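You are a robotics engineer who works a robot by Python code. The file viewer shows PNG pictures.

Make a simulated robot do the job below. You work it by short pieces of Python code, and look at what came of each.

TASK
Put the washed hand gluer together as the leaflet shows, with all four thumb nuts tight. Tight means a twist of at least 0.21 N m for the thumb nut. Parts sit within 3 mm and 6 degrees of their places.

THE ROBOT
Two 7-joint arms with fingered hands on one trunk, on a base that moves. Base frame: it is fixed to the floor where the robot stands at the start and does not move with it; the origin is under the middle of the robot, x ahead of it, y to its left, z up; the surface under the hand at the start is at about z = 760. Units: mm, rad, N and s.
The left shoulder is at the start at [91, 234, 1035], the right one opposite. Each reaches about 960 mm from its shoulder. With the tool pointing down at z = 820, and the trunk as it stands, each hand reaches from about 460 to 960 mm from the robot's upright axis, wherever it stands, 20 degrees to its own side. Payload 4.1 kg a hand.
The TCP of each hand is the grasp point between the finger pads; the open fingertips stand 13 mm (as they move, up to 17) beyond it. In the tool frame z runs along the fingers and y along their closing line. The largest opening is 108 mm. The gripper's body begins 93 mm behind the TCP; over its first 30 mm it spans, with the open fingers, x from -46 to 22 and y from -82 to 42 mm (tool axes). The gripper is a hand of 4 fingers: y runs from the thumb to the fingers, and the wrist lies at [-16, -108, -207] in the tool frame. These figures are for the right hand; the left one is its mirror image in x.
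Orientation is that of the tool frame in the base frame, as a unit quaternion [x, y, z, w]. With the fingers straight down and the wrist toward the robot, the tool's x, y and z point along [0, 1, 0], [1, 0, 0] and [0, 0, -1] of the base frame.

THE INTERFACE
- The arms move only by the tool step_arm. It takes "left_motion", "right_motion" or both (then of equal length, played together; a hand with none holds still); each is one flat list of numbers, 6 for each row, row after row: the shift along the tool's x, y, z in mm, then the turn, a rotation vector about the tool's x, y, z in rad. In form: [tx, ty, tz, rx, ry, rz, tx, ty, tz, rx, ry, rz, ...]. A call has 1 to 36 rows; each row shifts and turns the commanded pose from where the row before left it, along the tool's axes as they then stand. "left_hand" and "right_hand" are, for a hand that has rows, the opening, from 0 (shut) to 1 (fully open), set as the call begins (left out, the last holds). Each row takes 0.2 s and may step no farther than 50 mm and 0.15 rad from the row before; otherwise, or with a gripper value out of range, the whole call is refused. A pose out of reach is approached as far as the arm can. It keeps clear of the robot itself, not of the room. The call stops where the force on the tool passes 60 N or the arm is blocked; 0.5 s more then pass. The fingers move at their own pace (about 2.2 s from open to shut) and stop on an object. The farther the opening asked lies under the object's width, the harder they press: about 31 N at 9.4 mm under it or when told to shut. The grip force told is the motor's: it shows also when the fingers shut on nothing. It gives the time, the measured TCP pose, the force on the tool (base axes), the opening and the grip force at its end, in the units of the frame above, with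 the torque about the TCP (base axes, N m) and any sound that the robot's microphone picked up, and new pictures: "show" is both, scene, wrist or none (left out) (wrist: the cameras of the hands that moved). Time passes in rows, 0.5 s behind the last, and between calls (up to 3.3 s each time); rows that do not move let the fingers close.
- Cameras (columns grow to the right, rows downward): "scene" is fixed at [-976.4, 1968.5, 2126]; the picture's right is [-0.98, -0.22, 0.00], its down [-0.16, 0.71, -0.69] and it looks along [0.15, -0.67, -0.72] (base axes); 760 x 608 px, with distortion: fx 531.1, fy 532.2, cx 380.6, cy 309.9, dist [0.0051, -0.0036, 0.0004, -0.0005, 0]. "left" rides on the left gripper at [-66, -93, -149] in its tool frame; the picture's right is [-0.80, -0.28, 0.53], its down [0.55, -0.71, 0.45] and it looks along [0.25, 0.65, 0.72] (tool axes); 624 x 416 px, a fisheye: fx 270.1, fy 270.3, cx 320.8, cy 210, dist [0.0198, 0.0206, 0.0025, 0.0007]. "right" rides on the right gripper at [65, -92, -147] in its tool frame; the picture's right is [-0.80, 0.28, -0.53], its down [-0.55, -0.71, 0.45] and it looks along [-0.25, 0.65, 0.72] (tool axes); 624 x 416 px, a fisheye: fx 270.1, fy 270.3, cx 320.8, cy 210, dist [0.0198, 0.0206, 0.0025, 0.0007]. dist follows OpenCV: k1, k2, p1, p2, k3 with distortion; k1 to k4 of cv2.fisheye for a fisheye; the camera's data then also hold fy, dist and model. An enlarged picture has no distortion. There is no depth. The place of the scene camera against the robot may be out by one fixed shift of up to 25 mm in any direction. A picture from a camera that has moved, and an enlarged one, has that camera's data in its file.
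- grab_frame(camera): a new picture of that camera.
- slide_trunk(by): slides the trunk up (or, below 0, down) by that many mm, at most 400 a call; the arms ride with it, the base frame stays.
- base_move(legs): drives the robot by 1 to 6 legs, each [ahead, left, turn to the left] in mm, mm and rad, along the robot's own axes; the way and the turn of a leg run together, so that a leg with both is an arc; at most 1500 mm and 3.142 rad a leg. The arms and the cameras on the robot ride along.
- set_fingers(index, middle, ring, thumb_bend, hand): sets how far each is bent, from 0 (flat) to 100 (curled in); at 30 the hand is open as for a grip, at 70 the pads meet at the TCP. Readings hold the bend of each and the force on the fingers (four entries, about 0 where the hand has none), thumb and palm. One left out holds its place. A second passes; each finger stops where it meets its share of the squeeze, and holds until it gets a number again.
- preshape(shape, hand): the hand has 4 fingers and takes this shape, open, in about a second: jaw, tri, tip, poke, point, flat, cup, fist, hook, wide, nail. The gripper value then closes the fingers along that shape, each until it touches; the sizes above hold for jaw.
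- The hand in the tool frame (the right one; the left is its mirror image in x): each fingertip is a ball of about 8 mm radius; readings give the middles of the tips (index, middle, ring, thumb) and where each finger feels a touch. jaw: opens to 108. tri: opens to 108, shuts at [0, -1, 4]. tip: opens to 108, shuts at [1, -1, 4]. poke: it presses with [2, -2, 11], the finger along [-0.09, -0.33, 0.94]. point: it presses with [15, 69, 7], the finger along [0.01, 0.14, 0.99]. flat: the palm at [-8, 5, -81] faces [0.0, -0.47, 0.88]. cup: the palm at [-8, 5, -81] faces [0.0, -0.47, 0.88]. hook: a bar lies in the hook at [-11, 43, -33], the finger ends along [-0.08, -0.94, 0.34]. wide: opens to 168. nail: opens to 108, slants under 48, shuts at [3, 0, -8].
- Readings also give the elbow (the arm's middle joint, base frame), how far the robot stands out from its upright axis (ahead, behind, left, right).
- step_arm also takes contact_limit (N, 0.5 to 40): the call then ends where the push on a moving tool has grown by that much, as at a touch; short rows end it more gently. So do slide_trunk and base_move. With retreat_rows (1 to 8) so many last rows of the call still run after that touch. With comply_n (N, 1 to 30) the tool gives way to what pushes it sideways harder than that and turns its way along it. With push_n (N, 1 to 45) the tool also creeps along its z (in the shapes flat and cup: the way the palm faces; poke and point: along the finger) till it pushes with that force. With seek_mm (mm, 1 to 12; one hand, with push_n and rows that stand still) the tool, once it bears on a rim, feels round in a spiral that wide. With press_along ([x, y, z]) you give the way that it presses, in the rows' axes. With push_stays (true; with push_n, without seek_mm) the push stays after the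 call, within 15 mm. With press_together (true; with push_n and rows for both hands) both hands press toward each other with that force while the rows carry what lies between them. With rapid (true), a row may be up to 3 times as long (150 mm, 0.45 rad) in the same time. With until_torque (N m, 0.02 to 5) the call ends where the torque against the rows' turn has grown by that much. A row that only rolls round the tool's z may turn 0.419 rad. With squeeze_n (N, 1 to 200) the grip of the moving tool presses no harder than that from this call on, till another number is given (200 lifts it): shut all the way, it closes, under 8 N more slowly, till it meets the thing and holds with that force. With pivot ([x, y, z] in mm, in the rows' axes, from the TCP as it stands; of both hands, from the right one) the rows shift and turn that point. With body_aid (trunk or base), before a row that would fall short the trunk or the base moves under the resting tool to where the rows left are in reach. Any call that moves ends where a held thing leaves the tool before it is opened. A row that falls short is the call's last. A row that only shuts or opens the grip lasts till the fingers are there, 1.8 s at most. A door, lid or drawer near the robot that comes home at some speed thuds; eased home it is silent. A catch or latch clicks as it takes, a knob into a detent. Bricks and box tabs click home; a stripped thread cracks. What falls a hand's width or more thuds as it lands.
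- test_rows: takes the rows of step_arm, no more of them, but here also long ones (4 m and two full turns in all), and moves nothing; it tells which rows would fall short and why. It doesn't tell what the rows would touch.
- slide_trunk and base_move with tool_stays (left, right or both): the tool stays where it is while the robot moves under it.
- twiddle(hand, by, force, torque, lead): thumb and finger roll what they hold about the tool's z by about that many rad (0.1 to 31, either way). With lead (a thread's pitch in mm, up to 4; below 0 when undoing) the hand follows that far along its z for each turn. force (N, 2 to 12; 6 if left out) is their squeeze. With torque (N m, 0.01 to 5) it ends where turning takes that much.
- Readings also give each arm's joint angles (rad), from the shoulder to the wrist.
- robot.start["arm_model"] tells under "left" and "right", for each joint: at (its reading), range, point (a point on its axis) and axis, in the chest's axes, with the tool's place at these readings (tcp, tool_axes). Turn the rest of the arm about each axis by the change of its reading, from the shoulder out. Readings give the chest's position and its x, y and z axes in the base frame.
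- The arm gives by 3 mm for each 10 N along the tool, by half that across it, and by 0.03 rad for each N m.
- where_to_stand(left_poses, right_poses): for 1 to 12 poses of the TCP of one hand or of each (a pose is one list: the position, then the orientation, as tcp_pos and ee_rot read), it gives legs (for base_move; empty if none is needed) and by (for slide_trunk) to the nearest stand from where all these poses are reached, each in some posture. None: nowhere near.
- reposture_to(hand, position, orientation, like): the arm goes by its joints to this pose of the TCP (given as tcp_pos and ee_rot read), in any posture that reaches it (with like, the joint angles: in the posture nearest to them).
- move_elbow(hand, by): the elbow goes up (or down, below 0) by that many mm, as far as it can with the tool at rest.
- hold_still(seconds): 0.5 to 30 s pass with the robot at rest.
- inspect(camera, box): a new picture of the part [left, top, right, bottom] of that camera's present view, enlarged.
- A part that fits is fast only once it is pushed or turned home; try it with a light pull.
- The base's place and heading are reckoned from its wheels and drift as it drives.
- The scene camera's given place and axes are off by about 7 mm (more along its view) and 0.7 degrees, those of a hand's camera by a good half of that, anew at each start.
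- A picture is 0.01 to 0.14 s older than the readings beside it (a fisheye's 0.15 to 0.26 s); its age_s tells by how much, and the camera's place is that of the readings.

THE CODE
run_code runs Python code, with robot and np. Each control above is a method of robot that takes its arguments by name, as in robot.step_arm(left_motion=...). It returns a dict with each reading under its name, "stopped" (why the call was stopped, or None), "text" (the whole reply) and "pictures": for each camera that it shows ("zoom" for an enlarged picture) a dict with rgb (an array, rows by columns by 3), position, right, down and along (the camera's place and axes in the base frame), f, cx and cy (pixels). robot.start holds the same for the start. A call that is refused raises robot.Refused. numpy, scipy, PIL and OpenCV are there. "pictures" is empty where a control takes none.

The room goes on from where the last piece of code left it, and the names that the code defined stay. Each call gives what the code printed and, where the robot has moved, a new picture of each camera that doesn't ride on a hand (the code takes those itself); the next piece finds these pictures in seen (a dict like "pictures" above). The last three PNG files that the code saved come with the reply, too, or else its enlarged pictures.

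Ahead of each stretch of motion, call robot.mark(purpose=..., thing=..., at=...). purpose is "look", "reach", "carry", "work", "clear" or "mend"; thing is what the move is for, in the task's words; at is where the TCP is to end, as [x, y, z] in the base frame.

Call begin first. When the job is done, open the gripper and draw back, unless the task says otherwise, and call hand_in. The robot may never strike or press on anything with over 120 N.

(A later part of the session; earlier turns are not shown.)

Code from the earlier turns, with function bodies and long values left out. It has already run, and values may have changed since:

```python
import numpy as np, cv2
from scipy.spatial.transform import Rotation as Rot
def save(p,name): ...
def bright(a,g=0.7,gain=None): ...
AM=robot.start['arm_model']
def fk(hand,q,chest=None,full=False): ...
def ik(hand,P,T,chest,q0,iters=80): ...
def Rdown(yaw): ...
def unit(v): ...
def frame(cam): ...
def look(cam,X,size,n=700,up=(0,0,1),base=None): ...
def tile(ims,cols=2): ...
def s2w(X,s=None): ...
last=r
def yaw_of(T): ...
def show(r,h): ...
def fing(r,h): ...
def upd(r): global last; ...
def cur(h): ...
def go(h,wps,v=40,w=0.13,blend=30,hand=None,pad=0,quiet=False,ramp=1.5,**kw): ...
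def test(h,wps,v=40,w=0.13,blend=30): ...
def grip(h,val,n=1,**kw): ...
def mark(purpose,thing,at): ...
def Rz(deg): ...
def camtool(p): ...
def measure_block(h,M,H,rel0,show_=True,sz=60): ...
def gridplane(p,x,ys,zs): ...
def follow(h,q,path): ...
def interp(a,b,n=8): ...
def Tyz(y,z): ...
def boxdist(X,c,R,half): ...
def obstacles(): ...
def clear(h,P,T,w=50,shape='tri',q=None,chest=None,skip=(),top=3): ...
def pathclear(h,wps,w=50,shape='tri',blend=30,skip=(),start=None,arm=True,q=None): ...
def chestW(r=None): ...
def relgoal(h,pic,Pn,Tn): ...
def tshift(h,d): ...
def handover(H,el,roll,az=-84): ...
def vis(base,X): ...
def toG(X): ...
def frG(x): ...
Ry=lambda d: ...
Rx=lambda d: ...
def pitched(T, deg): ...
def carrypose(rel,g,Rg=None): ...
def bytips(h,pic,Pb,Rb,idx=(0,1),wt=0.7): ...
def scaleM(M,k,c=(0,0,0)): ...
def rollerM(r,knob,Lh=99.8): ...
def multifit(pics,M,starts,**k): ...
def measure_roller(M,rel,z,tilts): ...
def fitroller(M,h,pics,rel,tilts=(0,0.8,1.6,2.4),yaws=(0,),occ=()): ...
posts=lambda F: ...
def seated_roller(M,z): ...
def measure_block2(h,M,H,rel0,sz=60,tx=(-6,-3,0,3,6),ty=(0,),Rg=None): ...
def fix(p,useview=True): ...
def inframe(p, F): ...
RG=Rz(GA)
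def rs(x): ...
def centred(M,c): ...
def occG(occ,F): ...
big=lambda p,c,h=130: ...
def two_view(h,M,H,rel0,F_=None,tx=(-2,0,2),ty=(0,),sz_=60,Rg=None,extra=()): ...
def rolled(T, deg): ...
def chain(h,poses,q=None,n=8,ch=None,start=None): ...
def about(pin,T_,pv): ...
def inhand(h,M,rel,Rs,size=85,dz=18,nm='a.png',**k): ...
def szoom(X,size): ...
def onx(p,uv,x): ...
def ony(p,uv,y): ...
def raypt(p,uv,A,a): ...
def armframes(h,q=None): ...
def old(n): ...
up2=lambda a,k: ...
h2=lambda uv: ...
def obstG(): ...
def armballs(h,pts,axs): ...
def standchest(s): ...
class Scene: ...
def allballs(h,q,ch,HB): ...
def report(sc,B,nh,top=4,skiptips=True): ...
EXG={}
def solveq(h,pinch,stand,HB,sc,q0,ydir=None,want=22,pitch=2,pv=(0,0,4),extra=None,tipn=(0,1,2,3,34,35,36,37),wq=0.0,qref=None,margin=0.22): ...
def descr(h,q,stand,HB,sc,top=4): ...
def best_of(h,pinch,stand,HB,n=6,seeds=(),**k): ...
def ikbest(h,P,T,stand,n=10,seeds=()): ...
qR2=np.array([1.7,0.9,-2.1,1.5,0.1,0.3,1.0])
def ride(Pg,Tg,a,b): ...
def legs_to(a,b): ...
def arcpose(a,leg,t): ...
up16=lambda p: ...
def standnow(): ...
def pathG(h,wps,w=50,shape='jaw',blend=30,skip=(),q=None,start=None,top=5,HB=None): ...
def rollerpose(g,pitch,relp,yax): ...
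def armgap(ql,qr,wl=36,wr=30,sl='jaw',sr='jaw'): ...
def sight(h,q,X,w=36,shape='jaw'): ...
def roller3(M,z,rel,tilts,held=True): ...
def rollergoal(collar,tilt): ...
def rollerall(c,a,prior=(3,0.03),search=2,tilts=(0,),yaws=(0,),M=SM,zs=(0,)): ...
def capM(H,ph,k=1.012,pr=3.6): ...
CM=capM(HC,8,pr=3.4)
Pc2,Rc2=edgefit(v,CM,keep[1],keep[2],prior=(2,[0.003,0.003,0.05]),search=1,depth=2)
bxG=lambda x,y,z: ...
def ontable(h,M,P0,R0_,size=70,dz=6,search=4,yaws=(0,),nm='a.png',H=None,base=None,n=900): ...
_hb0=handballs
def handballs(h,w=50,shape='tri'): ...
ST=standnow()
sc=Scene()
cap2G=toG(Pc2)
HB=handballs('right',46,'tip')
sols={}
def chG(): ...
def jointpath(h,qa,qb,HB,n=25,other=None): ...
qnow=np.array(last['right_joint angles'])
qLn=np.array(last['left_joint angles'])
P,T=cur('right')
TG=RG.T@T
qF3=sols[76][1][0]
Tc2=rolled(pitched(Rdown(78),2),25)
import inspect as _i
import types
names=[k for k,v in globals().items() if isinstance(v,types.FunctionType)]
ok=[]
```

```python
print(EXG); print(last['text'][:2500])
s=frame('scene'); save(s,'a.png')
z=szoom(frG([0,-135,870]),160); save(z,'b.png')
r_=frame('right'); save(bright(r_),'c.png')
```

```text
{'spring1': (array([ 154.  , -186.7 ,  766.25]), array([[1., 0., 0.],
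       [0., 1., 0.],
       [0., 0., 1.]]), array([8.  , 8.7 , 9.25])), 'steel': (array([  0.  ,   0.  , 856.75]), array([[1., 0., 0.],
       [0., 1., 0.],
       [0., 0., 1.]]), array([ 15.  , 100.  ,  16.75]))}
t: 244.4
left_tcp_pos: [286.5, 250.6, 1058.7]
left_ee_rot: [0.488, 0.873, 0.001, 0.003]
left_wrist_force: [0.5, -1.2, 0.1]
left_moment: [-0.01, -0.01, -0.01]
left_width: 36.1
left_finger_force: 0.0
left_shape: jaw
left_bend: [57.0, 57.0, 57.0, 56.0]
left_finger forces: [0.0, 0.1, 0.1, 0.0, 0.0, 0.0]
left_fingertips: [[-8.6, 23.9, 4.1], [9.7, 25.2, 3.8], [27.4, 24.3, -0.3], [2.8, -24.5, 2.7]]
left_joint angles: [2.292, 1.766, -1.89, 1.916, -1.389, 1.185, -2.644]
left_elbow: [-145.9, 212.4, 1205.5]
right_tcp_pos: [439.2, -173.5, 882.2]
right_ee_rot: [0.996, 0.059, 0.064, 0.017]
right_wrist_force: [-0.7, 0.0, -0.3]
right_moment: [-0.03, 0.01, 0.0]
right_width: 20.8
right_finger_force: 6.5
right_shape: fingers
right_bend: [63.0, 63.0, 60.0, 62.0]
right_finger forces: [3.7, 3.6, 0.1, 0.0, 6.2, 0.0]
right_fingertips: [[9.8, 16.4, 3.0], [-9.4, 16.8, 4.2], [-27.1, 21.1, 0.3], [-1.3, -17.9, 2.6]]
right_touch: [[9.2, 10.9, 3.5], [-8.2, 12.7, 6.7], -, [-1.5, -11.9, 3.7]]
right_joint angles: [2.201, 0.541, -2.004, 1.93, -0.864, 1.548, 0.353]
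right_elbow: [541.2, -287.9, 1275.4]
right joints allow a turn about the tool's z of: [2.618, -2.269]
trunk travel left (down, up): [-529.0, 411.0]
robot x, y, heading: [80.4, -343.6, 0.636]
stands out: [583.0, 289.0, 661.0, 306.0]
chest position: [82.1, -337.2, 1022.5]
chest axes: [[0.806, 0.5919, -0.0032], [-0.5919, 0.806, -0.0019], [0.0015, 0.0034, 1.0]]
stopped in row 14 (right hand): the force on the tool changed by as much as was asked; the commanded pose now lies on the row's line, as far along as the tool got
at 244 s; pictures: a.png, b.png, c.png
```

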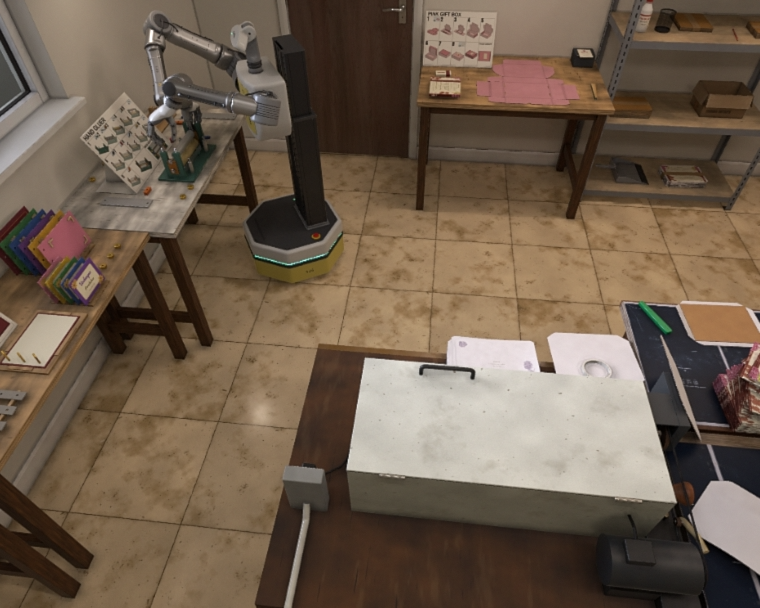

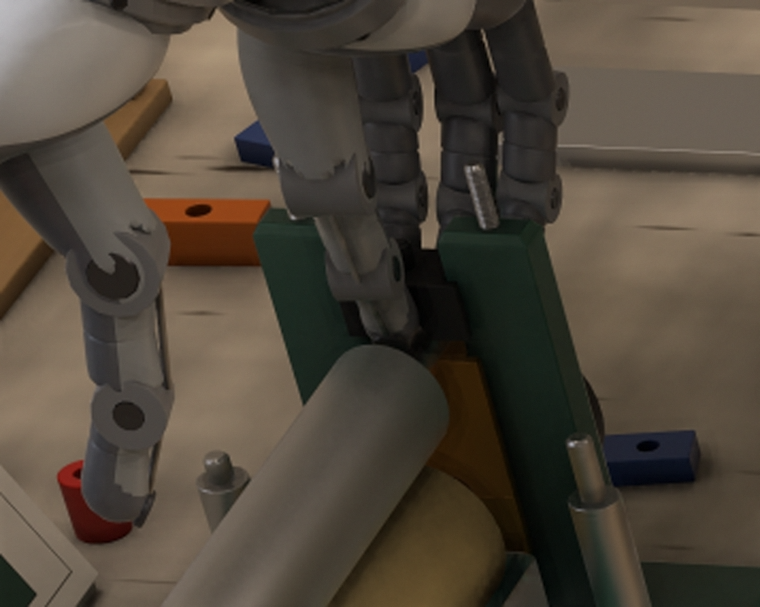

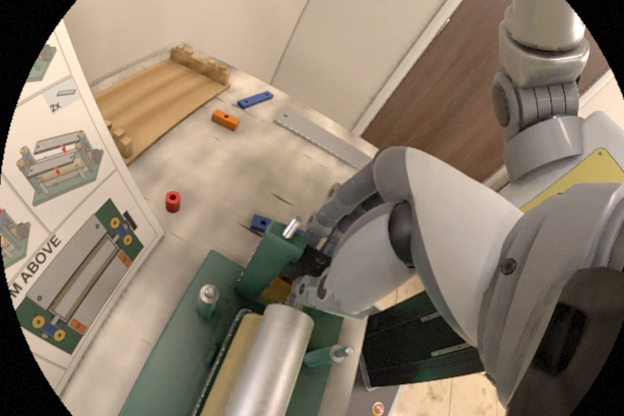

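```python
P,T=cur('right'); mark('clear','black cap',P)
r=grip('right',0.28,n=3)
z=szoom(frG([0,-135,870]),100); save(bright(z),'a.png')
v=look('right',frG([0,-135,865]),90,800); save(bright(v),'b.png')
```

```text
t 245.9 right P [ 437.7 -173.8  882.1] yaw -83.56 z-axis [0.129, -0.025, -0.991] w 28.0 grip 0.1 F [-0.7, 0.0, 0.0] M [-0.01, -0.01, -0.03] | stopped: None
   > right joints allow a turn about the tool's z of: [2.618, -2.269]
   tips [[9.1, 23.9, 5.0], [-10.4, 22.1, 3.6], [-26.5, 24.1, 0.2], [-1.6, -23.2, 2.7]] ff [0.0, 0.0, 0.0, 0.0, 0.0, 0.0] bend [59.0, 59.0, 59.0, 60.0] q [2.201, 0.541, -2.004, 1.93, -0.866, 1.546, 0.354]
at 246 s; pictures: scene, a.png, b.png
```

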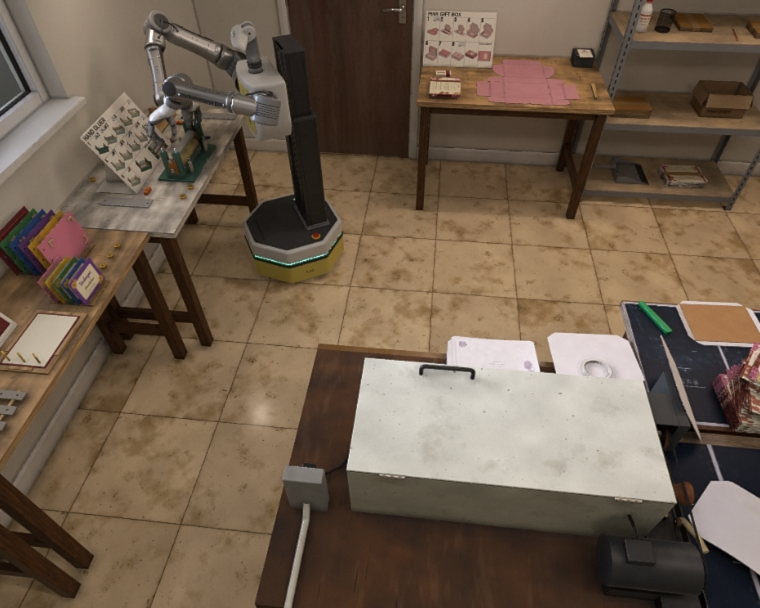

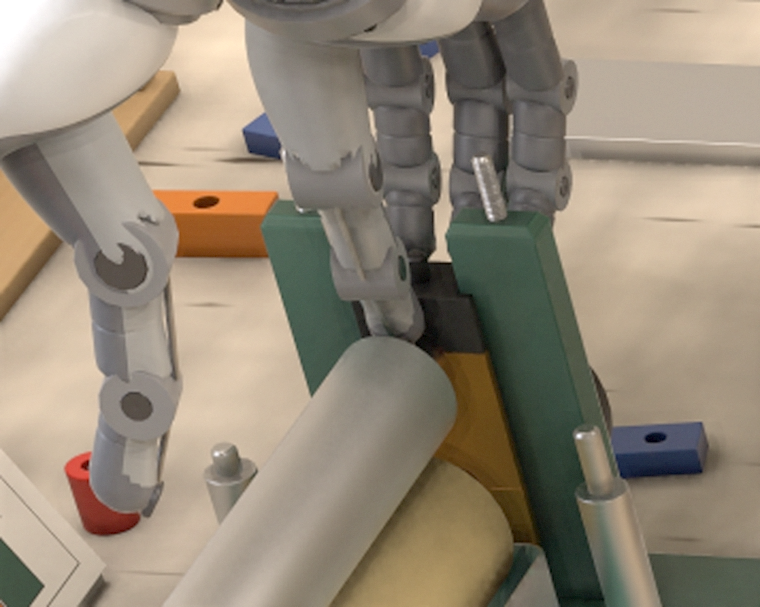

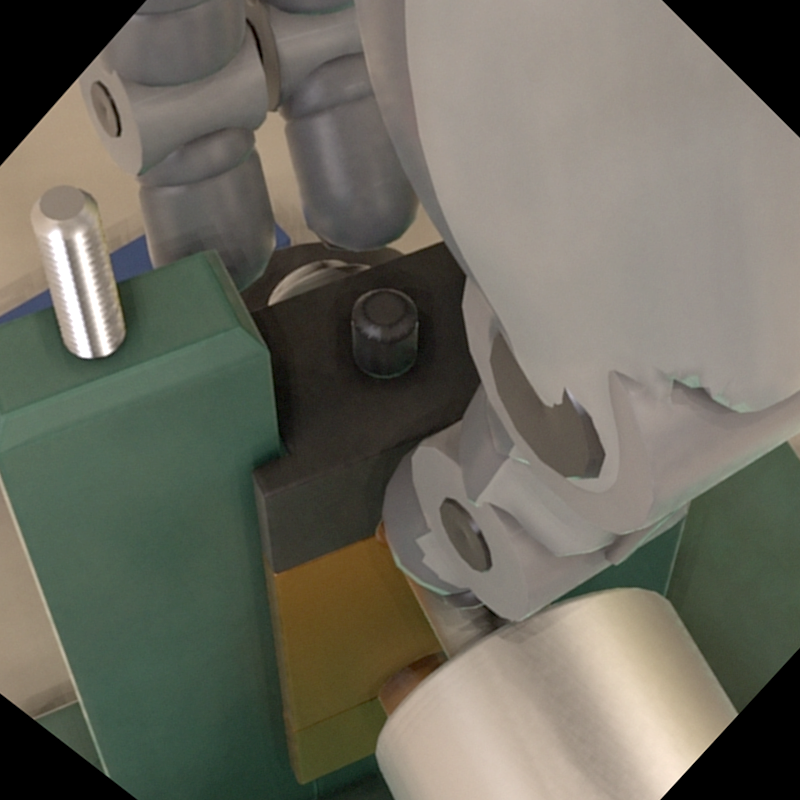

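```python
print(np.round(AM['right']['range'],2).tolist())
def PG(p,yaw,lean=0,pitch=0): return frG(p),RG@pitched(rolled(Rdown(yaw),lean),pitch)
P,T=cur('right'); print(toG(P),yaw_of(RG.T@T))
HBt=handballs('right',46,'tip')
up=(P+[0,0,75],T)
cw=[up,PG((60,-290,965),-170,0),PG((220,-330,930),-255,15),PG((335,-250,860),-282,24,2),PG((375,-135,812),-282,24,2),PG((379,-125,771),-282,24,2)]
ccw=[up,PG((60,-290,965),-20,0),PG((220,-330,930),55,15),PG((335,-250,860),78,24,2),PG((375,-135,812),78,24,2),PG((379,-125,771),78,24,2)]
for nm,w in (('cw',cw),('ccw',ccw)):
    print(nm)
    for k in range(2,7): pathG('right',w[:k],46,'tip',blend=60,top=3)
    test('right',w,blend=60)
```

```text
[[-1.15, 2.97], [-0.4, 2.57], [-2.57, 2.57], [0.03, 2.51], [-2.86, 2.86], [-2.01, 2.01], [-3.0, 3.0]]
[   3.37 -137.9   877.57] -89.69621163818128
cw
clearance [(-8.3, 'stud-1-1', 31, [3, -138, 878]), (-1.9, 'steel', 34, [3, -138, 878]), (2.6, 'post-1-1', 29, [3, -138, 878])] margin 0.28 err 0.0 [ 1.94  1.43 -1.84  2.04 -0.61  1.58  1.14]
clearance [(-8.3, 'stud-1-1', 31, [3, -138, 878]), (-1.9, 'steel', 34, [3, -138, 878]), (2.6, 'post-1-1', 29, [3, -138, 878])] margin 0.28 err 0.0 [ 1.57  1.88 -1.63  2.   -0.83  0.86  1.91]
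clearance [(-8.3, 'stud-1-1', 31, [3, -138, 878]), (-1.9, 'steel', 34, [3, -138, 878]), (2.6, 'post-1-1', 29, [3, -138, 878])] margin 0.17 err 0.0 [ 1.47  1.57 -1.55  1.85 -1.58  0.59  2.83]
clearance [(-8.3, 'stud-1-1', 31, [3, -138, 878]), (-1.9, 'steel', 34, [3, -138, 878]), (2.6, 'post-1-1', 29, [3, -138, 878])] margin 0.06 err 0.0 [ 1.24  1.2  -1.21  1.59 -1.81  0.75  2.93]
clearance [(-8.3, 'stud-1-1', 31, [3, -138, 878]), (-1.9, 'steel', 34, [3, -138, 878]), (1.2, 'table', 34, [379, -125, 771])] margin 0.07 err 0.0 [ 0.92  1.03 -0.76  1.55 -2.02  0.94  2.82]
every row is in reach
right fingertips at the last pose, as now bent (base frame): [[808.0, -97.0, 767.0], [824.0, -100.0, 775.0], [838.0, -99.0, 786.0], [812.0, -143.0, 771.0]]
ccw
clearance [(-8.3, 'stud-1-1', 31, [3, -138, 878]), (-1.9, 'steel', 34, [3, -138, 878]), (2.6, 'post-1-1', 29, [3, -138, 878])] margin 0.04 err 0.0 [ 2.29  1.31 -1.75  2.47 -1.43  1.7  -0.81]
clearance [(-8.3, 'stud-1-1', 31, [3, -138, 878]), (-1.9, 'steel', 34, [3, -138, 878]), (2.6, 'post-1-1', 29, [3, -138, 878])] margin 0.04 err 0.0 [ 1.81  1.86 -1.63  2.21 -1.65  0.96 -2.85]
clearance [(-8.3, 'stud-1-1', 31, [3, -138, 878]), (-1.9, 'steel', 34, [3, -138, 878]), (2.6, 'post-1-1', 29, [3, -138, 878])] margin 0.02 err 19.8 [ 1.6   1.56 -1.7   1.84 -1.55  0.55 -2.98]
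clearance [(-8.3, 'stud-1-1', 31, [3, -138, 878]), (-1.9, 'steel', 34, [3, -138, 878]), (2.6, 'post-1-1', 29, [3, -138, 878])] margin 0.02 err 17.5 [ 1.74  1.19 -1.96  1.58 -1.58  0.39 -2.98]
clearance [(-8.3, 'stud-1-1', 31, [3, -138, 878]), (-1.9, 'steel', 34, [3, -138, 878]), (-0.8, 'table', 34, [379, -125, 771])] margin 0.02 err 17.5 [ 1.83  1.05 -2.23  1.53 -1.59  0.19 -2.98]
right hand would fall short: row 25, 26 (row 25: joint 3, 7 at its end (1 is at the shoulder); short by 37.0 mm and 0.105 rad; another posture of the arm reaches the last pose; with body_aid the robot looks for a place from which the rows are in reach)
right fingertips at the last pose, as now bent (base frame): [[807.0, -97.0, 767.0], [824.0, -99.0, 775.0], [838.0, -99.0, 786.0], [812.0, -143.0, 771.0]]
at 246 s; pictures: scene
```

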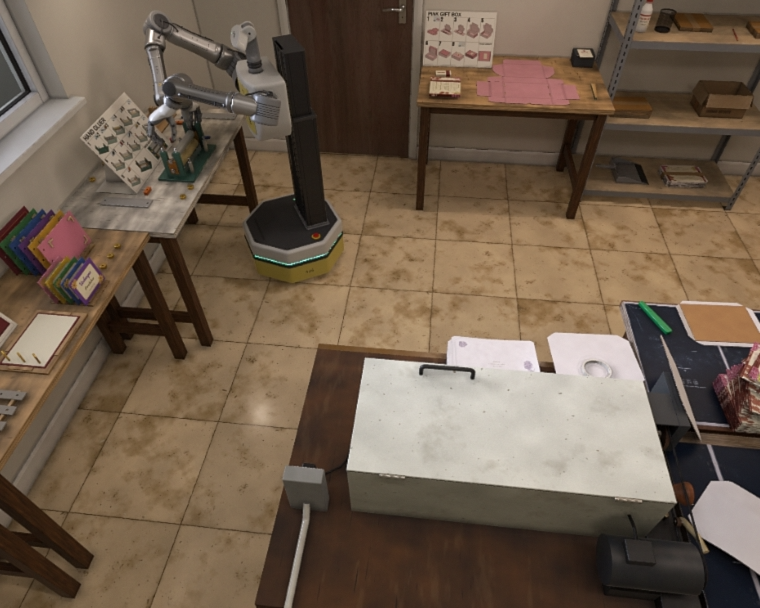

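```python
q0=np.array(last['right_joint angles'])
qup=ik('right',toG(up[0]),RG.T@up[1],chG(),q0,iters=30)[0]; print(np.round(qup,2))
for k in range(3,7): pathG('right',cw[1:k],46,'tip',blend=60,top=4,start=up,q=qup)
st=standnow(); print(st)
sc=Scene()
for yaw in (76,):
    for s_ in sols[yaw][:6]: print(round(s_[1],1),descr('right',s_[0],st,HBt,sc))
# history: how the robot's own elbow relates to mine
```

```text
[ 2.25  0.64 -1.9   1.89 -0.82  1.73  0.31]
clearance [(26.4, 'stud+1-1', 34, [14, -168, 955]), (40.4, 'stud-1-1', 34, [3, -138, 953]), (44.9, 'post+1-1', 34, [11, -158, 954]), (49.3, 'post-1-1', 34, [3, -138, 953])] margin 0.28 err 0.0 [ 1.58  1.88 -1.64  2.   -0.83  0.86  1.91]
clearance [(26.4, 'stud+1-1', 34, [14, -168, 955]), (40.4, 'stud-1-1', 34, [3, -138, 953]), (44.9, 'post+1-1', 34, [11, -158, 954]), (49.3, 'post-1-1', 34, [3, -138, 953])] margin 0.17 err 0.0 [ 1.48  1.57 -1.55  1.85 -1.58  0.59  2.83]
clearance [(17.3, 'rail1', 34, [365, -165, 825]), (19.9, 'wall', 25, [375, -135, 812]), (23.6, 'leaflet', 55, [375, -135, 812]), (26.4, 'stud+1-1', 34, [14, -168, 955])] margin 0.06 err 0.0 [ 1.26  1.2  -1.23  1.59 -1.81  0.74  2.94]
clearance [(1.2, 'table', 34, [379, -125, 771]), (15.9, 'wall', 25, [379, -125, 771]), (16.3, 'rail1', 34, [365, -165, 823]), (24.7, 'leaflet', 55, [377, -130, 793])] margin 0.07 err 0.0 [ 0.92  1.02 -0.76  1.55 -2.02  0.94  2.81]
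[-373.08 -263.2    29.96    2.57]
7.2 q [0.76, 0.85, -0.42, 1.58, -2.21, 1.16, 2.74] yawG 76 lean 24 pitch 2 P [379.0, -125.0, 771.0] wrist [284.0, -221.0, 963.0] elbow [160.0, -515.0, 870.0] [(14.9, 'wall', 25), (18.5, 'rail1', 40), (22.9, 'leaflet', 57), (31.6, 'cradle', 37)]
7.4 q [1.07, 1.13, -1.23, 1.91, 0.76, -0.83, 0.36] yawG 76 lean 24 pitch 2 P [379.0, -125.0, 771.0] wrist [282.0, -220.0, 962.0] elbow [183.0, -547.0, 988.0] [(15.3, 'wall', 25), (18.4, 'rail1', 40), (22.7, 'leaflet', 57), (31.5, 'cradle', 37)]
7.7 q [1.06, 1.13, -1.22, 1.91, 0.75, -0.84, 0.36] yawG 76 lean 25 pitch 2 P [379.0, -125.0, 771.0] wrist [281.0, -220.0, 961.0] elbow [183.0, -547.0, 985.0] [(15.5, 'wall', 25), (18.4, 'rail1', 40), (22.6, 'leaflet', 57), (31.5, 'cradle', 37)]
9.4 q [1.84, 1.04, -2.19, 1.57, -1.9, 0.27, -2.78] yawG 76 lean 25 pitch 2 P [379.0, -125.0, 771.0] wrist [280.0, -220.0, 961.0] elbow [181.0, -453.0, 1176.0] [(15.8, 'wall', 25), (18.3, 'rail1', 40), (22.3, 'leaflet', 55), (31.4, 'cradle', 37)]
41.4 q [1.84, 1.04, -2.34, 1.52, -1.0, 0.11, 2.68] yawG 76 lean 19 pitch 2 P [379.0, -125.0, 771.0] wrist [302.0, -225.0, 969.0] elbow [181.0, -458.0, 1173.0] [(11.0, 'wall', 25), (18.2, 'rail1', 40), (26.9, 'leaflet', 57), (31.7, 'cradle', 37)]
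44.1 q [1.83, 1.05, -2.34, 1.52, -0.95, 0.12, 2.62] yawG 76 lean 18 pitch 2 P [379.0, -125.0, 771.0] wrist [304.0, -225.0, 969.0] elbow [182.0, -461.0, 1170.0] [(10.5, 'wall', 25), (18.2, 'rail1', 40), (27.5, 'leaflet', 57), (31.7, 'cradle', 37)]
at 246 s; pictures: none, as the robot has not moved
```

```python
w=[up,PG((60,-290,965),-170,0),PG((210,-325,925),-245,14),PG((305,-275,885),-272,22,2)]
pathG('right',w[1:],30,'jaw',blend=60,top=4,start=up,q=qup)
mark('reach','second black cap',frG((379,-125,771)))
r=go('right',w,blend=[25,70,70],pad=1)
fing(r,'right'); print(toG(cur('right')[0]), np.round(toG(s2w(r['right_elbow']))))
q=np.array(r['right_joint angles']); print(descr('right',q,standnow(),handballs('right',108,'tip'),Scene()))
f=frame('right'); save(bright(f),'a.png')
z=szoom(frG([0,-135,865]),90); save(bright(z),'b.png')
```

```text
clearance [(27.7, 'stud+1-1', 30, [11, -158, 954]), (33.0, 'stud-1-1', 20, [3, -138, 953]), (44.8, 'post+1-1', 30, [7, -148, 953]), (47.3, 'post-1-1', 30, [3, -138, 953])] margin 0.28 err 0.0 [ 1.43  1.69 -1.53  1.89 -1.21  0.59  2.37]
t 252.0 right P [ 752.1 -278.5  888.3] yaw 95.18 z-axis [0.365, 0.064, -0.929] w 28.1 grip 0.0 F [-0.5, 0.1, -0.2] M [0.0, 0.02, 0.02] | stopped: None
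   > right joints allow a turn about the tool's z of: [0.175, -5.585]
   rows 29 err [-0.22 -0.61 -1.23] [0.1 5.9 5.4]
   tips [[9.1, 23.9, 5.0], [-10.4, 22.1, 3.6], [-26.5, 24.1, 0.2], [-1.6, -23.2, 2.7]] ff [0.0, 0.0, 0.0, 0.0, 0.1, 0.0] bend [58.0, 59.0, 59.0, 60.0] q [1.932, 1.667, -2.138, 1.906, -1.056, 0.456, 2.253]
[ 304.72 -275.58  883.77] [  86. -670. 1176.]
q [1.93, 1.67, -2.14, 1.91, -1.06, 0.46, 2.25] yawG 89 lean 22 pitch 2 P [304.0, -276.0, 889.0] wrist [239.0, -390.0, 1083.0] elbow [84.0, -669.0, 1177.0] [(64.2, 'leaflet', 6), (82.4, 'rail1', 0), (90.9, 'wall', 'arm2'), (111.9, 'cradle', 34)]
at 252 s; pictures: scene, a.png, b.png
```

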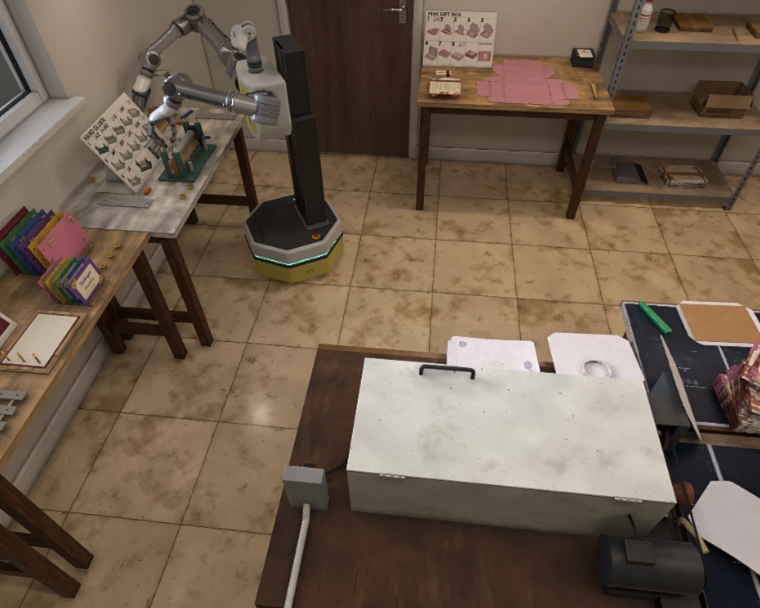

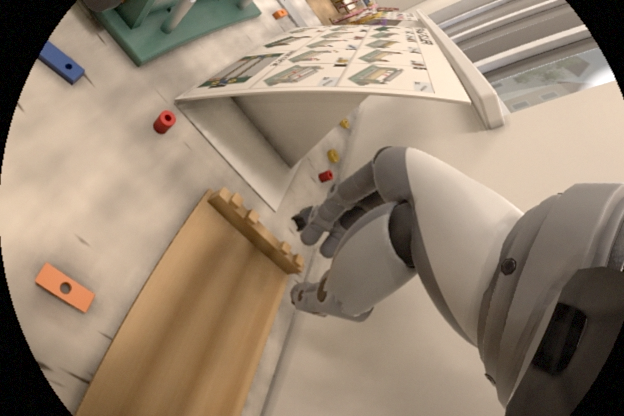

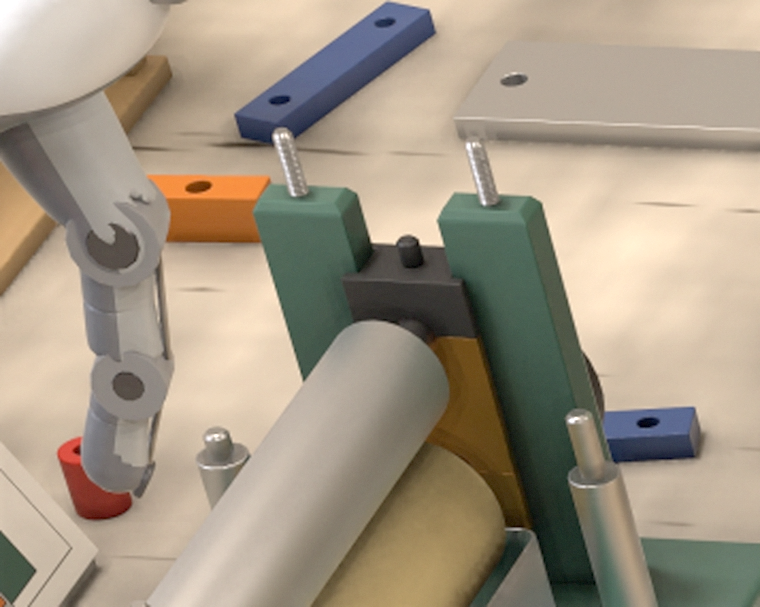

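```python
r=upd(robot.preshape(shape='tip',hand='right')); show(r,'right'); fing(r,'right')
P0=frG((380.7,-124.9,774.8)); R0=RG@Rz(66)
v,Pc2,Rc2=ontable('right',CM,P0,R0,size=80,dz=8,search=5,yaws=(-5,0,5))
f=frame('right'); save(bright(f),'b.png')
for yaw in (-278,-282,-286):
    test('right',[PG((345,-215,850),yaw,24,2),PG((375,-135,812),yaw,24,2),PG((379,-125,771),yaw,24,2)],blend=30)
```

```text
t 252.9 right P [ 752.1 -278.3  888.2] yaw 95.31 z-axis [0.365, 0.066, -0.929] w 104.3 grip 0.0 F [-0.3, 0.7, -0.2] M [0.01, -0.04, 0.02] | stopped: None
   tips [[-0.6, 61.5, 2.9], [-10.4, -4.3, -48.3], [-27.1, -7.7, -54.9], [-7.1, -61.1, 1.9]] ff [0.1, 0.0, 0.0, 0.1, 0.1, 0.0] bend [30.0, 91.0, 92.0, 32.0] q [1.932, 1.667, -2.138, 1.906, -1.056, 0.456, 2.251]
best inliers 337/442
found [ 811.96 -120.97  778.54] G [ 381.1 -125.3  774. ] shift [ 0.46 -0.39 -0.8 ] yaw 71.90 in tool [-24.06 146.31 134.28] pic-read [1.4 1.4 1.2]
every row is in reach
right fingertips at the last pose, as now bent (base frame): [[816.0, -59.0, 775.0], [803.0, -125.0, 824.0], [815.0, -130.0, 837.0], [819.0, -181.0, 775.0]]
every row is in reach
right fingertips at the last pose, as now bent (base frame): [[820.0, -60.0, 775.0], [803.0, -125.0, 824.0], [815.0, -130.0, 837.0], [815.0, -182.0, 775.0]]
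every row is in reach
right fingertips at the last pose, as now bent (base frame): [[825.0, -60.0, 775.0], [802.0, -124.0, 823.0], [814.0, -130.0, 837.0], [811.0, -181.0, 775.0]]
at 253 s; pictures: scene, a.png, b.png
```

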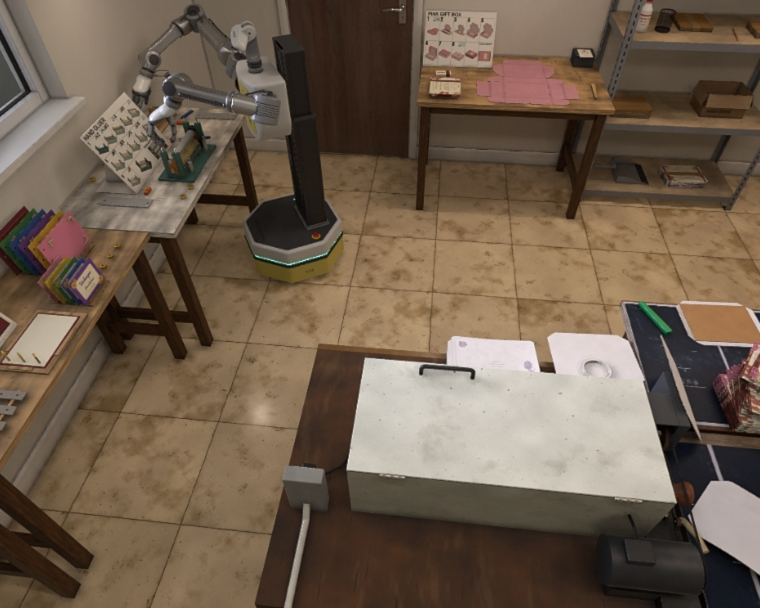

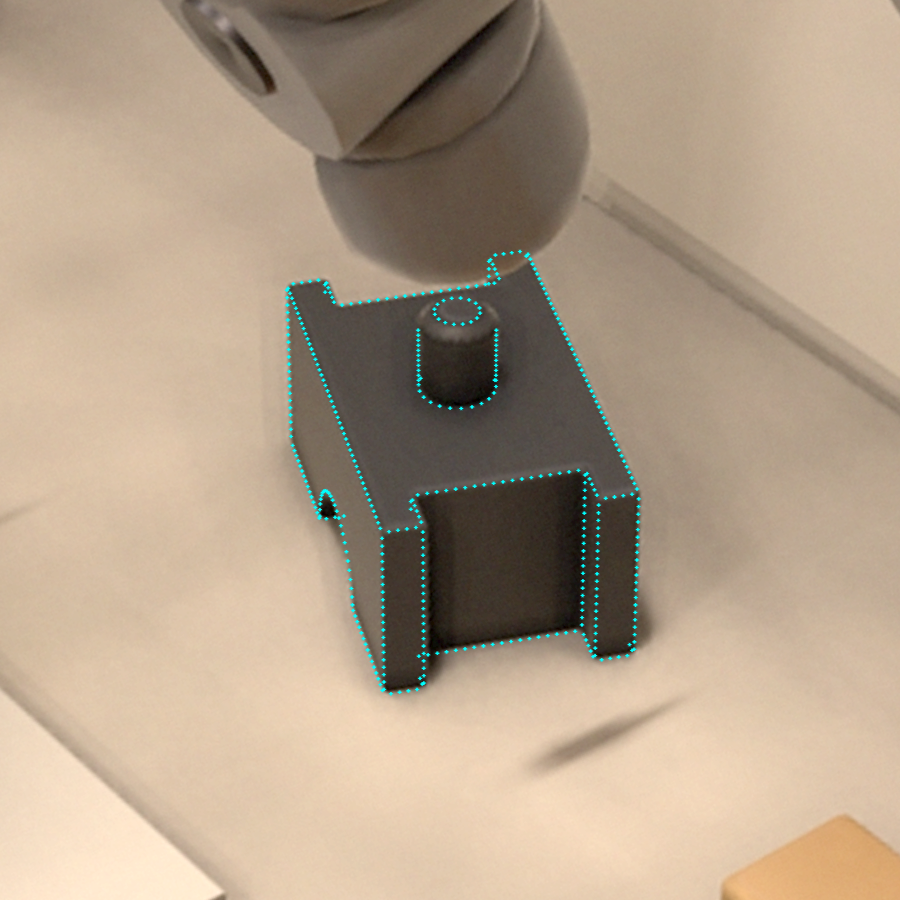

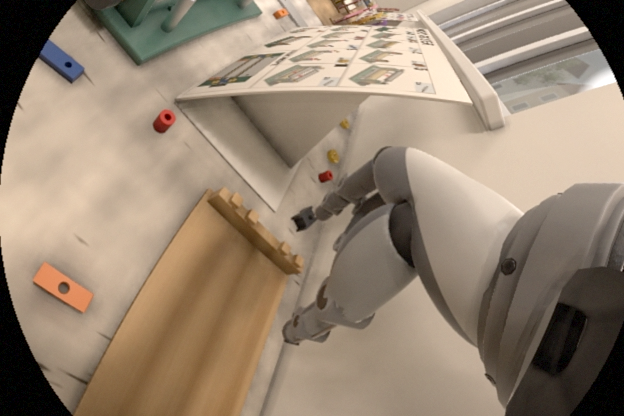

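```python
def swivelscan(h,P,T,q0,HB,sc=None,steps=(-1,1),n=60,da=0.06,every=4):
    sc=sc or Scene(); ch=chG(); rg=np.array(AM[h]['range']); out=[]
    def fixq(q):
        for i in range(30):
            p,t,pts,axs=fk(h,q,ch,True); e=np.r_[(P-p)/300,Rot.from_matrix(T@t.T).as_rotvec()]
            J=np.vstack([np.cross(axs,p-pts).T/300,axs.T]); dq=J.T@np.linalg.solve(J@J.T+1e-5*np.eye(6),e); q=q+dq*min(1,0.2/max(abs(dq).max(),1e-9))
            if abs(e).max()<1e-4: break
        return q,np.linalg.svd(J)[2][-1]
    q0,n0=fixq(np.array(q0,float))
    for s in steps:
        q=q0.copy(); nv=n0*s
        for i in range(n):
            m=np.minimum(q-rg[:,0],rg[:,1]-q).min()
            if i%every==0 and (i>0 or s==steps[0]):
                _,_,B,pts=allballs(h,q,ch,HB); D=sc.d(B[len(HB):]); k=np.unravel_index(D.argmin(),D.shape)
                out.append((s*i,np.round(q,2).tolist(),'m %.2f'%m,np.round(pts[3]).astype(int).tolist(),round(D.min()),sc.n[k[1]],int(k[0])))
            if m<-0.25: break
            q,nn=fixq(q+nv*da*2); nv=nn*np.sign(nn@nv)
    for o in sorted(out): print(*o)
qn=np.array(last['right_joint angles'])
for p_,yaw in (((375,-135,812),-282),((379,-125,771),-282)):
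    Pw,Tw=PG(p_,yaw,24,2); print(p_); swivelscan('right',toG(Pw),RG.T@Tw,qn,HBt)
vS=look('right',frG((386,-14.5,766)),70,600); vN=look('right',frG((389,53,762)),80,600); vF=look('right',frG((387,185,762)),100,600); vL=look('right',frG((360,0,800)),330,600)
save(tile([bright(x) for x in (vS,vN,vF,vL)]),'a.png')
```

```text
(375, -135, 812)
-40 [0.78, -0.01, 0.65, 1.75, -2.98, 1.82, 1.85] m -0.12 [53, -270, 762] -65 table 10
-36 [0.71, 0.2, 0.41, 1.7, -2.75, 1.74, 2.09] m 0.11 [83, -341, 758] -62 table 10
-32 [0.68, 0.43, 0.17, 1.66, -2.53, 1.61, 2.32] m 0.34 [115, -412, 778] -48 table 11
-28 [0.71, 0.66, -0.08, 1.62, -2.32, 1.44, 2.52] m 0.48 [144, -474, 821] -12 table 11
-24 [0.78, 0.87, -0.36, 1.6, -2.14, 1.24, 2.68] m 0.32 [166, -520, 882] 39 wall 2
-20 [0.93, 1.05, -0.68, 1.6, -2.0, 1.04, 2.81] m 0.19 [180, -545, 950] 36 wall 2
-16 [1.13, 1.16, -1.02, 1.6, -1.88, 0.85, 2.9] m 0.10 [187, -551, 1015] 35 wall 2
-12 [1.36, 1.21, -1.38, 1.59, -1.78, 0.67, 2.97] m 0.03 [188, -544, 1073] 35 wall 2
-8 [1.6, 1.21, -1.74, 1.59, -1.68, 0.5, 3.02] m -0.02 [184, -526, 1125] 35 wall 2
-4 [1.82, 1.16, -2.09, 1.59, -1.54, 0.32, 3.04] m -0.04 [177, -498, 1174] 35 wall 2
0 [1.97, 1.07, -2.39, 1.59, -1.3, 0.14, 2.93] m 0.07 [167, -466, 1211] 35 wall 2
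4 [2.02, 1.03, -2.52, 1.61, -0.97, 0.03, 2.65] m 0.04 [163, -454, 1222] 39 leaflet 0
8 [2.03, 1.03, -2.57, 1.66, -0.64, -0.04, 2.32] m -0.01 [162, -455, 1223] 39 leaflet 0
12 [2.02, 1.05, -2.57, 1.72, -0.32, -0.09, 1.98] m -0.01 [163, -461, 1219] 39 leaflet 0
16 [1.99, 1.08, -2.53, 1.79, -0.0, -0.15, 1.63] m 0.04 [166, -472, 1212] 39 leaflet 0
20 [1.93, 1.12, -2.43, 1.85, 0.29, -0.23, 1.29] m 0.14 [169, -487, 1198] 39 leaflet 0
24 [1.83, 1.18, -2.25, 1.91, 0.55, -0.34, 0.97] m 0.32 [174, -508, 1175] 39 leaflet 0
28 [1.67, 1.23, -1.98, 1.94, 0.74, -0.47, 0.7] m 0.57 [180, -530, 1138] 39 leaflet 0
32 [1.45, 1.25, -1.66, 1.96, 0.84, -0.62, 0.49] m 0.56 [183, -549, 1092] 39 leaflet 0
36 [1.21, 1.22, -1.32, 1.96, 0.89, -0.79, 0.33] m 0.55 [184, -560, 1037] 39 leaflet 0
40 [0.99, 1.13, -0.98, 1.96, 0.9, -0.97, 0.17] m 0.56 [180, -559, 974] 38 leaflet 1
44 [0.81, 0.96, -0.67, 1.94, 0.86, -1.18, 0.0] m 0.57 [168, -539, 901] 34 leaflet 1
48 [0.7, 0.74, -0.4, 1.92, 0.76, -1.39, -0.19] m 0.59 [146, -494, 830] -8 table 11
52 [0.67, 0.48, -0.17, 1.9, 0.61, -1.59, -0.4] m 0.42 [115, -426, 778] -54 table 11
56 [0.69, 0.23, 0.05, 1.86, 0.42, -1.74, -0.65] m 0.27 [82, -346, 755] -70 table 11
(379, -125, 771)
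-56 [0.67, 0.09, 0.14, 1.79, 0.28, -1.68, -0.81] m 0.32 [47, -307, 739] -81 table 11
-52 [0.62, 0.33, -0.09, 1.83, 0.48, -1.58, -0.56] m 0.43 [82, -386, 746] -82 table 11
-48 [0.63, 0.58, -0.32, 1.86, 0.64, -1.41, -0.32] m 0.59 [118, -459, 784] -52 table 11
-44 [0.71, 0.82, -0.58, 1.88, 0.76, -1.21, -0.1] m 0.63 [150, -514, 846] 5 table 11
-40 [0.86, 1.01, -0.87, 1.9, 0.81, -1.01, 0.1] m 0.62 [172, -543, 918] 25 leaflet 1
-36 [1.06, 1.13, -1.2, 1.9, 0.82, -0.82, 0.28] m 0.61 [185, -549, 985] 31 leaflet 1
-32 [1.28, 1.18, -1.53, 1.9, 0.77, -0.66, 0.47] m 0.61 [190, -541, 1044] 33 leaflet 0
-28 [1.5, 1.18, -1.85, 1.89, 0.67, -0.51, 0.69] m 0.63 [191, -524, 1093] 33 leaflet 0
-24 [1.67, 1.14, -2.12, 1.85, 0.49, -0.38, 0.96] m 0.44 [189, -502, 1132] 33 leaflet 0
-20 [1.79, 1.09, -2.32, 1.8, 0.25, -0.27, 1.28] m 0.24 [185, -481, 1159] 33 leaflet 0
-16 [1.86, 1.05, -2.45, 1.74, -0.03, -0.2, 1.62] m 0.12 [182, -463, 1176] 33 leaflet 0
-12 [1.9, 1.01, -2.52, 1.68, -0.33, -0.14, 1.97] m 0.05 [179, -449, 1187] 33 leaflet 0
-8 [1.93, 0.98, -2.54, 1.62, -0.65, -0.09, 2.32] m 0.02 [177, -437, 1195] 33 leaflet 0
-4 [1.95, 0.96, -2.54, 1.57, -0.97, -0.04, 2.67] m 0.03 [175, -429, 1200] 33 leaflet 0
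0 [1.95, 0.95, -2.49, 1.54, -1.3, 0.01, 3.01] m -0.01 [174, -425, 1201] 31 wall 2
4 [1.86, 1.03, -2.28, 1.53, -1.58, 0.16, 3.18] m -0.18 [182, -451, 1180] 31 wall 2
8 [1.66, 1.12, -1.94, 1.54, -1.71, 0.36, 3.13] m -0.13 [191, -492, 1133] 31 wall 2
12 [1.43, 1.16, -1.58, 1.55, -1.8, 0.54, 3.05] m -0.05 [194, -520, 1080] 31 wall 2
16 [1.2, 1.14, -1.22, 1.55, -1.89, 0.71, 2.96] m 0.04 [192, -536, 1024] 31 wall 2
20 [0.98, 1.06, -0.87, 1.55, -1.99, 0.89, 2.86] m 0.14 [184, -539, 961] 32 wall 2
24 [0.81, 0.92, -0.54, 1.56, -2.12, 1.08, 2.73] m 0.27 [169, -526, 894] 33 leaflet 0
28 [0.7, 0.72, -0.23, 1.57, -2.27, 1.27, 2.58] m 0.43 [145, -493, 829] -7 table 11
32 [0.64, 0.5, 0.04, 1.6, -2.46, 1.45, 2.39] m 0.40 [115, -440, 777] -52 table 11
36 [0.64, 0.27, 0.29, 1.64, -2.67, 1.59, 2.17] m 0.19 [81, -374, 747] -74 table 11
40 [0.69, 0.05, 0.54, 1.68, -2.89, 1.69, 1.93] m -0.03 [48, -302, 742] -81 table 10
44 [0.8, -0.15, 0.8, 1.73, -3.11, 1.73, 1.68] m -0.24 [19, -232, 760] -71 table 10
at 253 s; pictures: a.png
```

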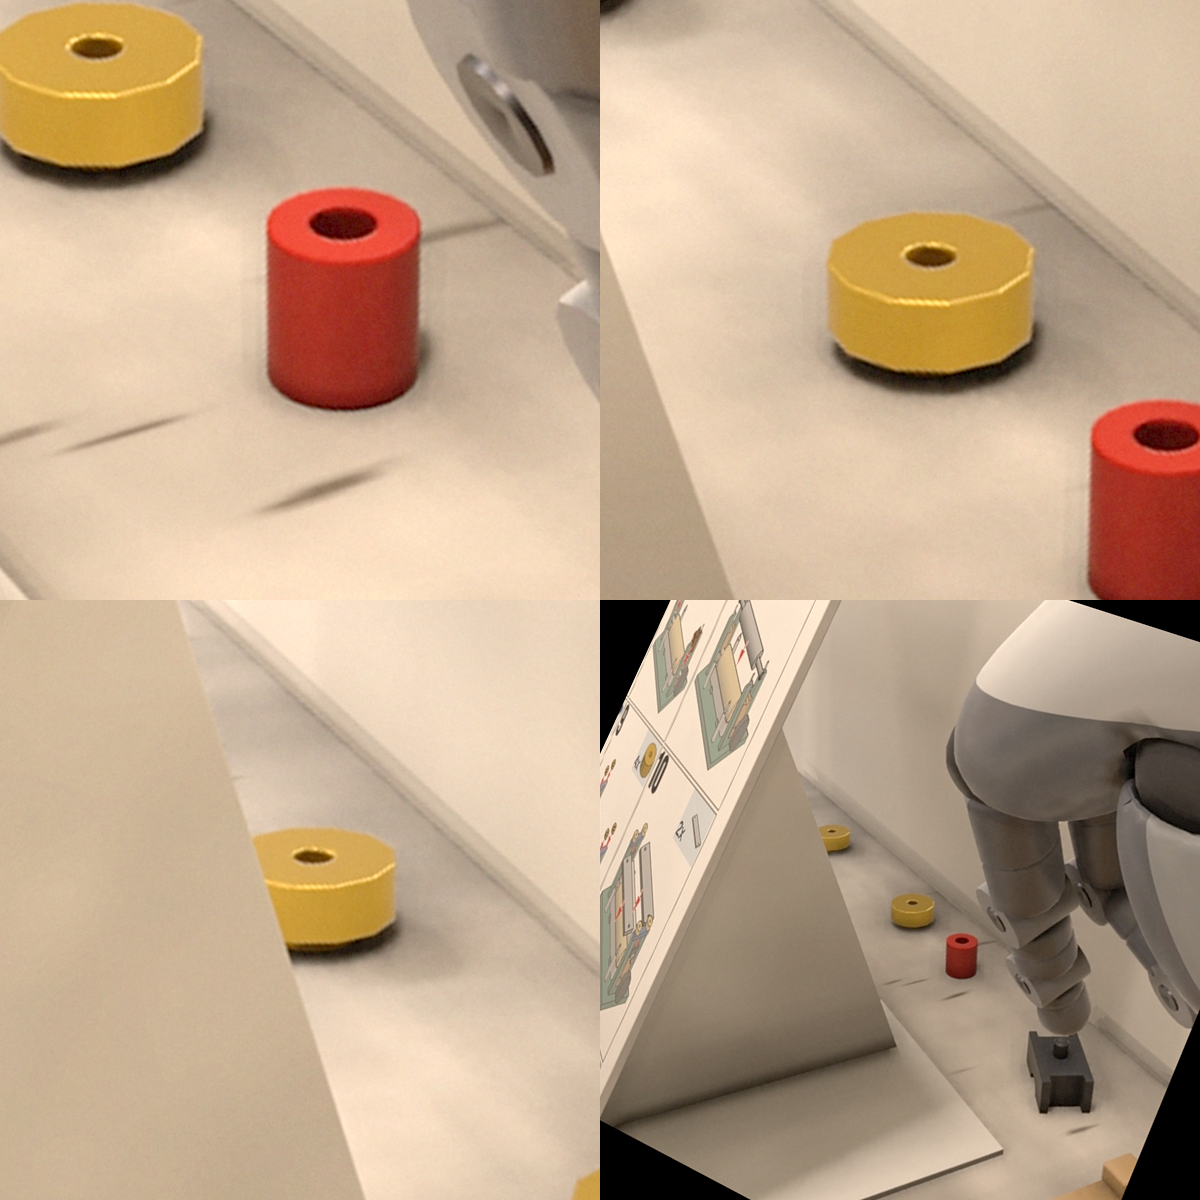

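```python
w=[PG((345,-215,850),-279,23,2),PG((377,-133,806),-283,24,2)]
pathG('right',w,46,'tip',blend=30,top=4)
r=go('right',w,v=22,blend=40,hand=46/108,pad=1)
fing(r,'right'); q=np.array(r['right_joint angles']); print(descr('right',q,standnow(),HBt,Scene()))
v,Pc2,Rc2=ontable('right',CM,Pc2,Rc2,size=80,dz=0,search=4)
f=frame('right'); save(bright(f),'b.png')
```

```text
clearance [(15.8, 'rail1', 34, [365, -162, 822]), (17.6, 'wall', 25, [377, -133, 806]), (22.1, 'leaflet', 55, [377, -133, 806]), (36.4, 'table', 34, [377, -133, 806])] margin 0.02 err 1.0 [ 1.31  1.2  -1.31  1.59 -1.82  0.71  2.98]
t 255.3 right P [ 811.8 -130.6  811.5] yaw 83.34 z-axis [0.408, -0.022, -0.913] w 46.3 grip 0.1 F [-0.8, 0.0, -0.2] M [-0.03, 0.03, -0.01] | stopped: None
   > right joints allow a turn about the tool's z of: [0.0, 0.0]
   rows 11 err [ 3.08 -1.6   0.97] [ -3.8  -0.8 -10.6]
   tips [[0.0, 31.1, 3.6], [-10.3, -4.2, -51.4], [-26.9, -7.3, -59.9], [-2.9, -31.2, 3.3]] ff [0.0, 0.0, 0.0, 0.0, 0.0, 0.0] bend [53.0, 93.0, 95.0, 53.0] q [2.025, 1.023, -2.477, 1.59, -1.319, 0.091, 3.023]
q [2.02, 1.02, -2.48, 1.59, -1.32, 0.09, 3.02] yawG 77 lean 24 pitch 2 P [377.0, -135.0, 812.0] wrist [283.0, -231.0, 1003.0] elbow [162.0, -448.0, 1224.0] [(17.5, 'wall', 25), (21.5, 'leaflet', 55), (29.7, 'rail1', 37), (48.5, 'cradle', 34)]
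best inliers 348/443
found [ 813.69 -116.85  774.78] G [ 383.3 -121.4  770.2] shift [ 1.73  4.12 -3.76] yaw 71.71 in tool [13.58 12.8  35.17] pic-read [-1.6  0.2  0.5]
at 255 s; pictures: scene, a.png, b.png
```

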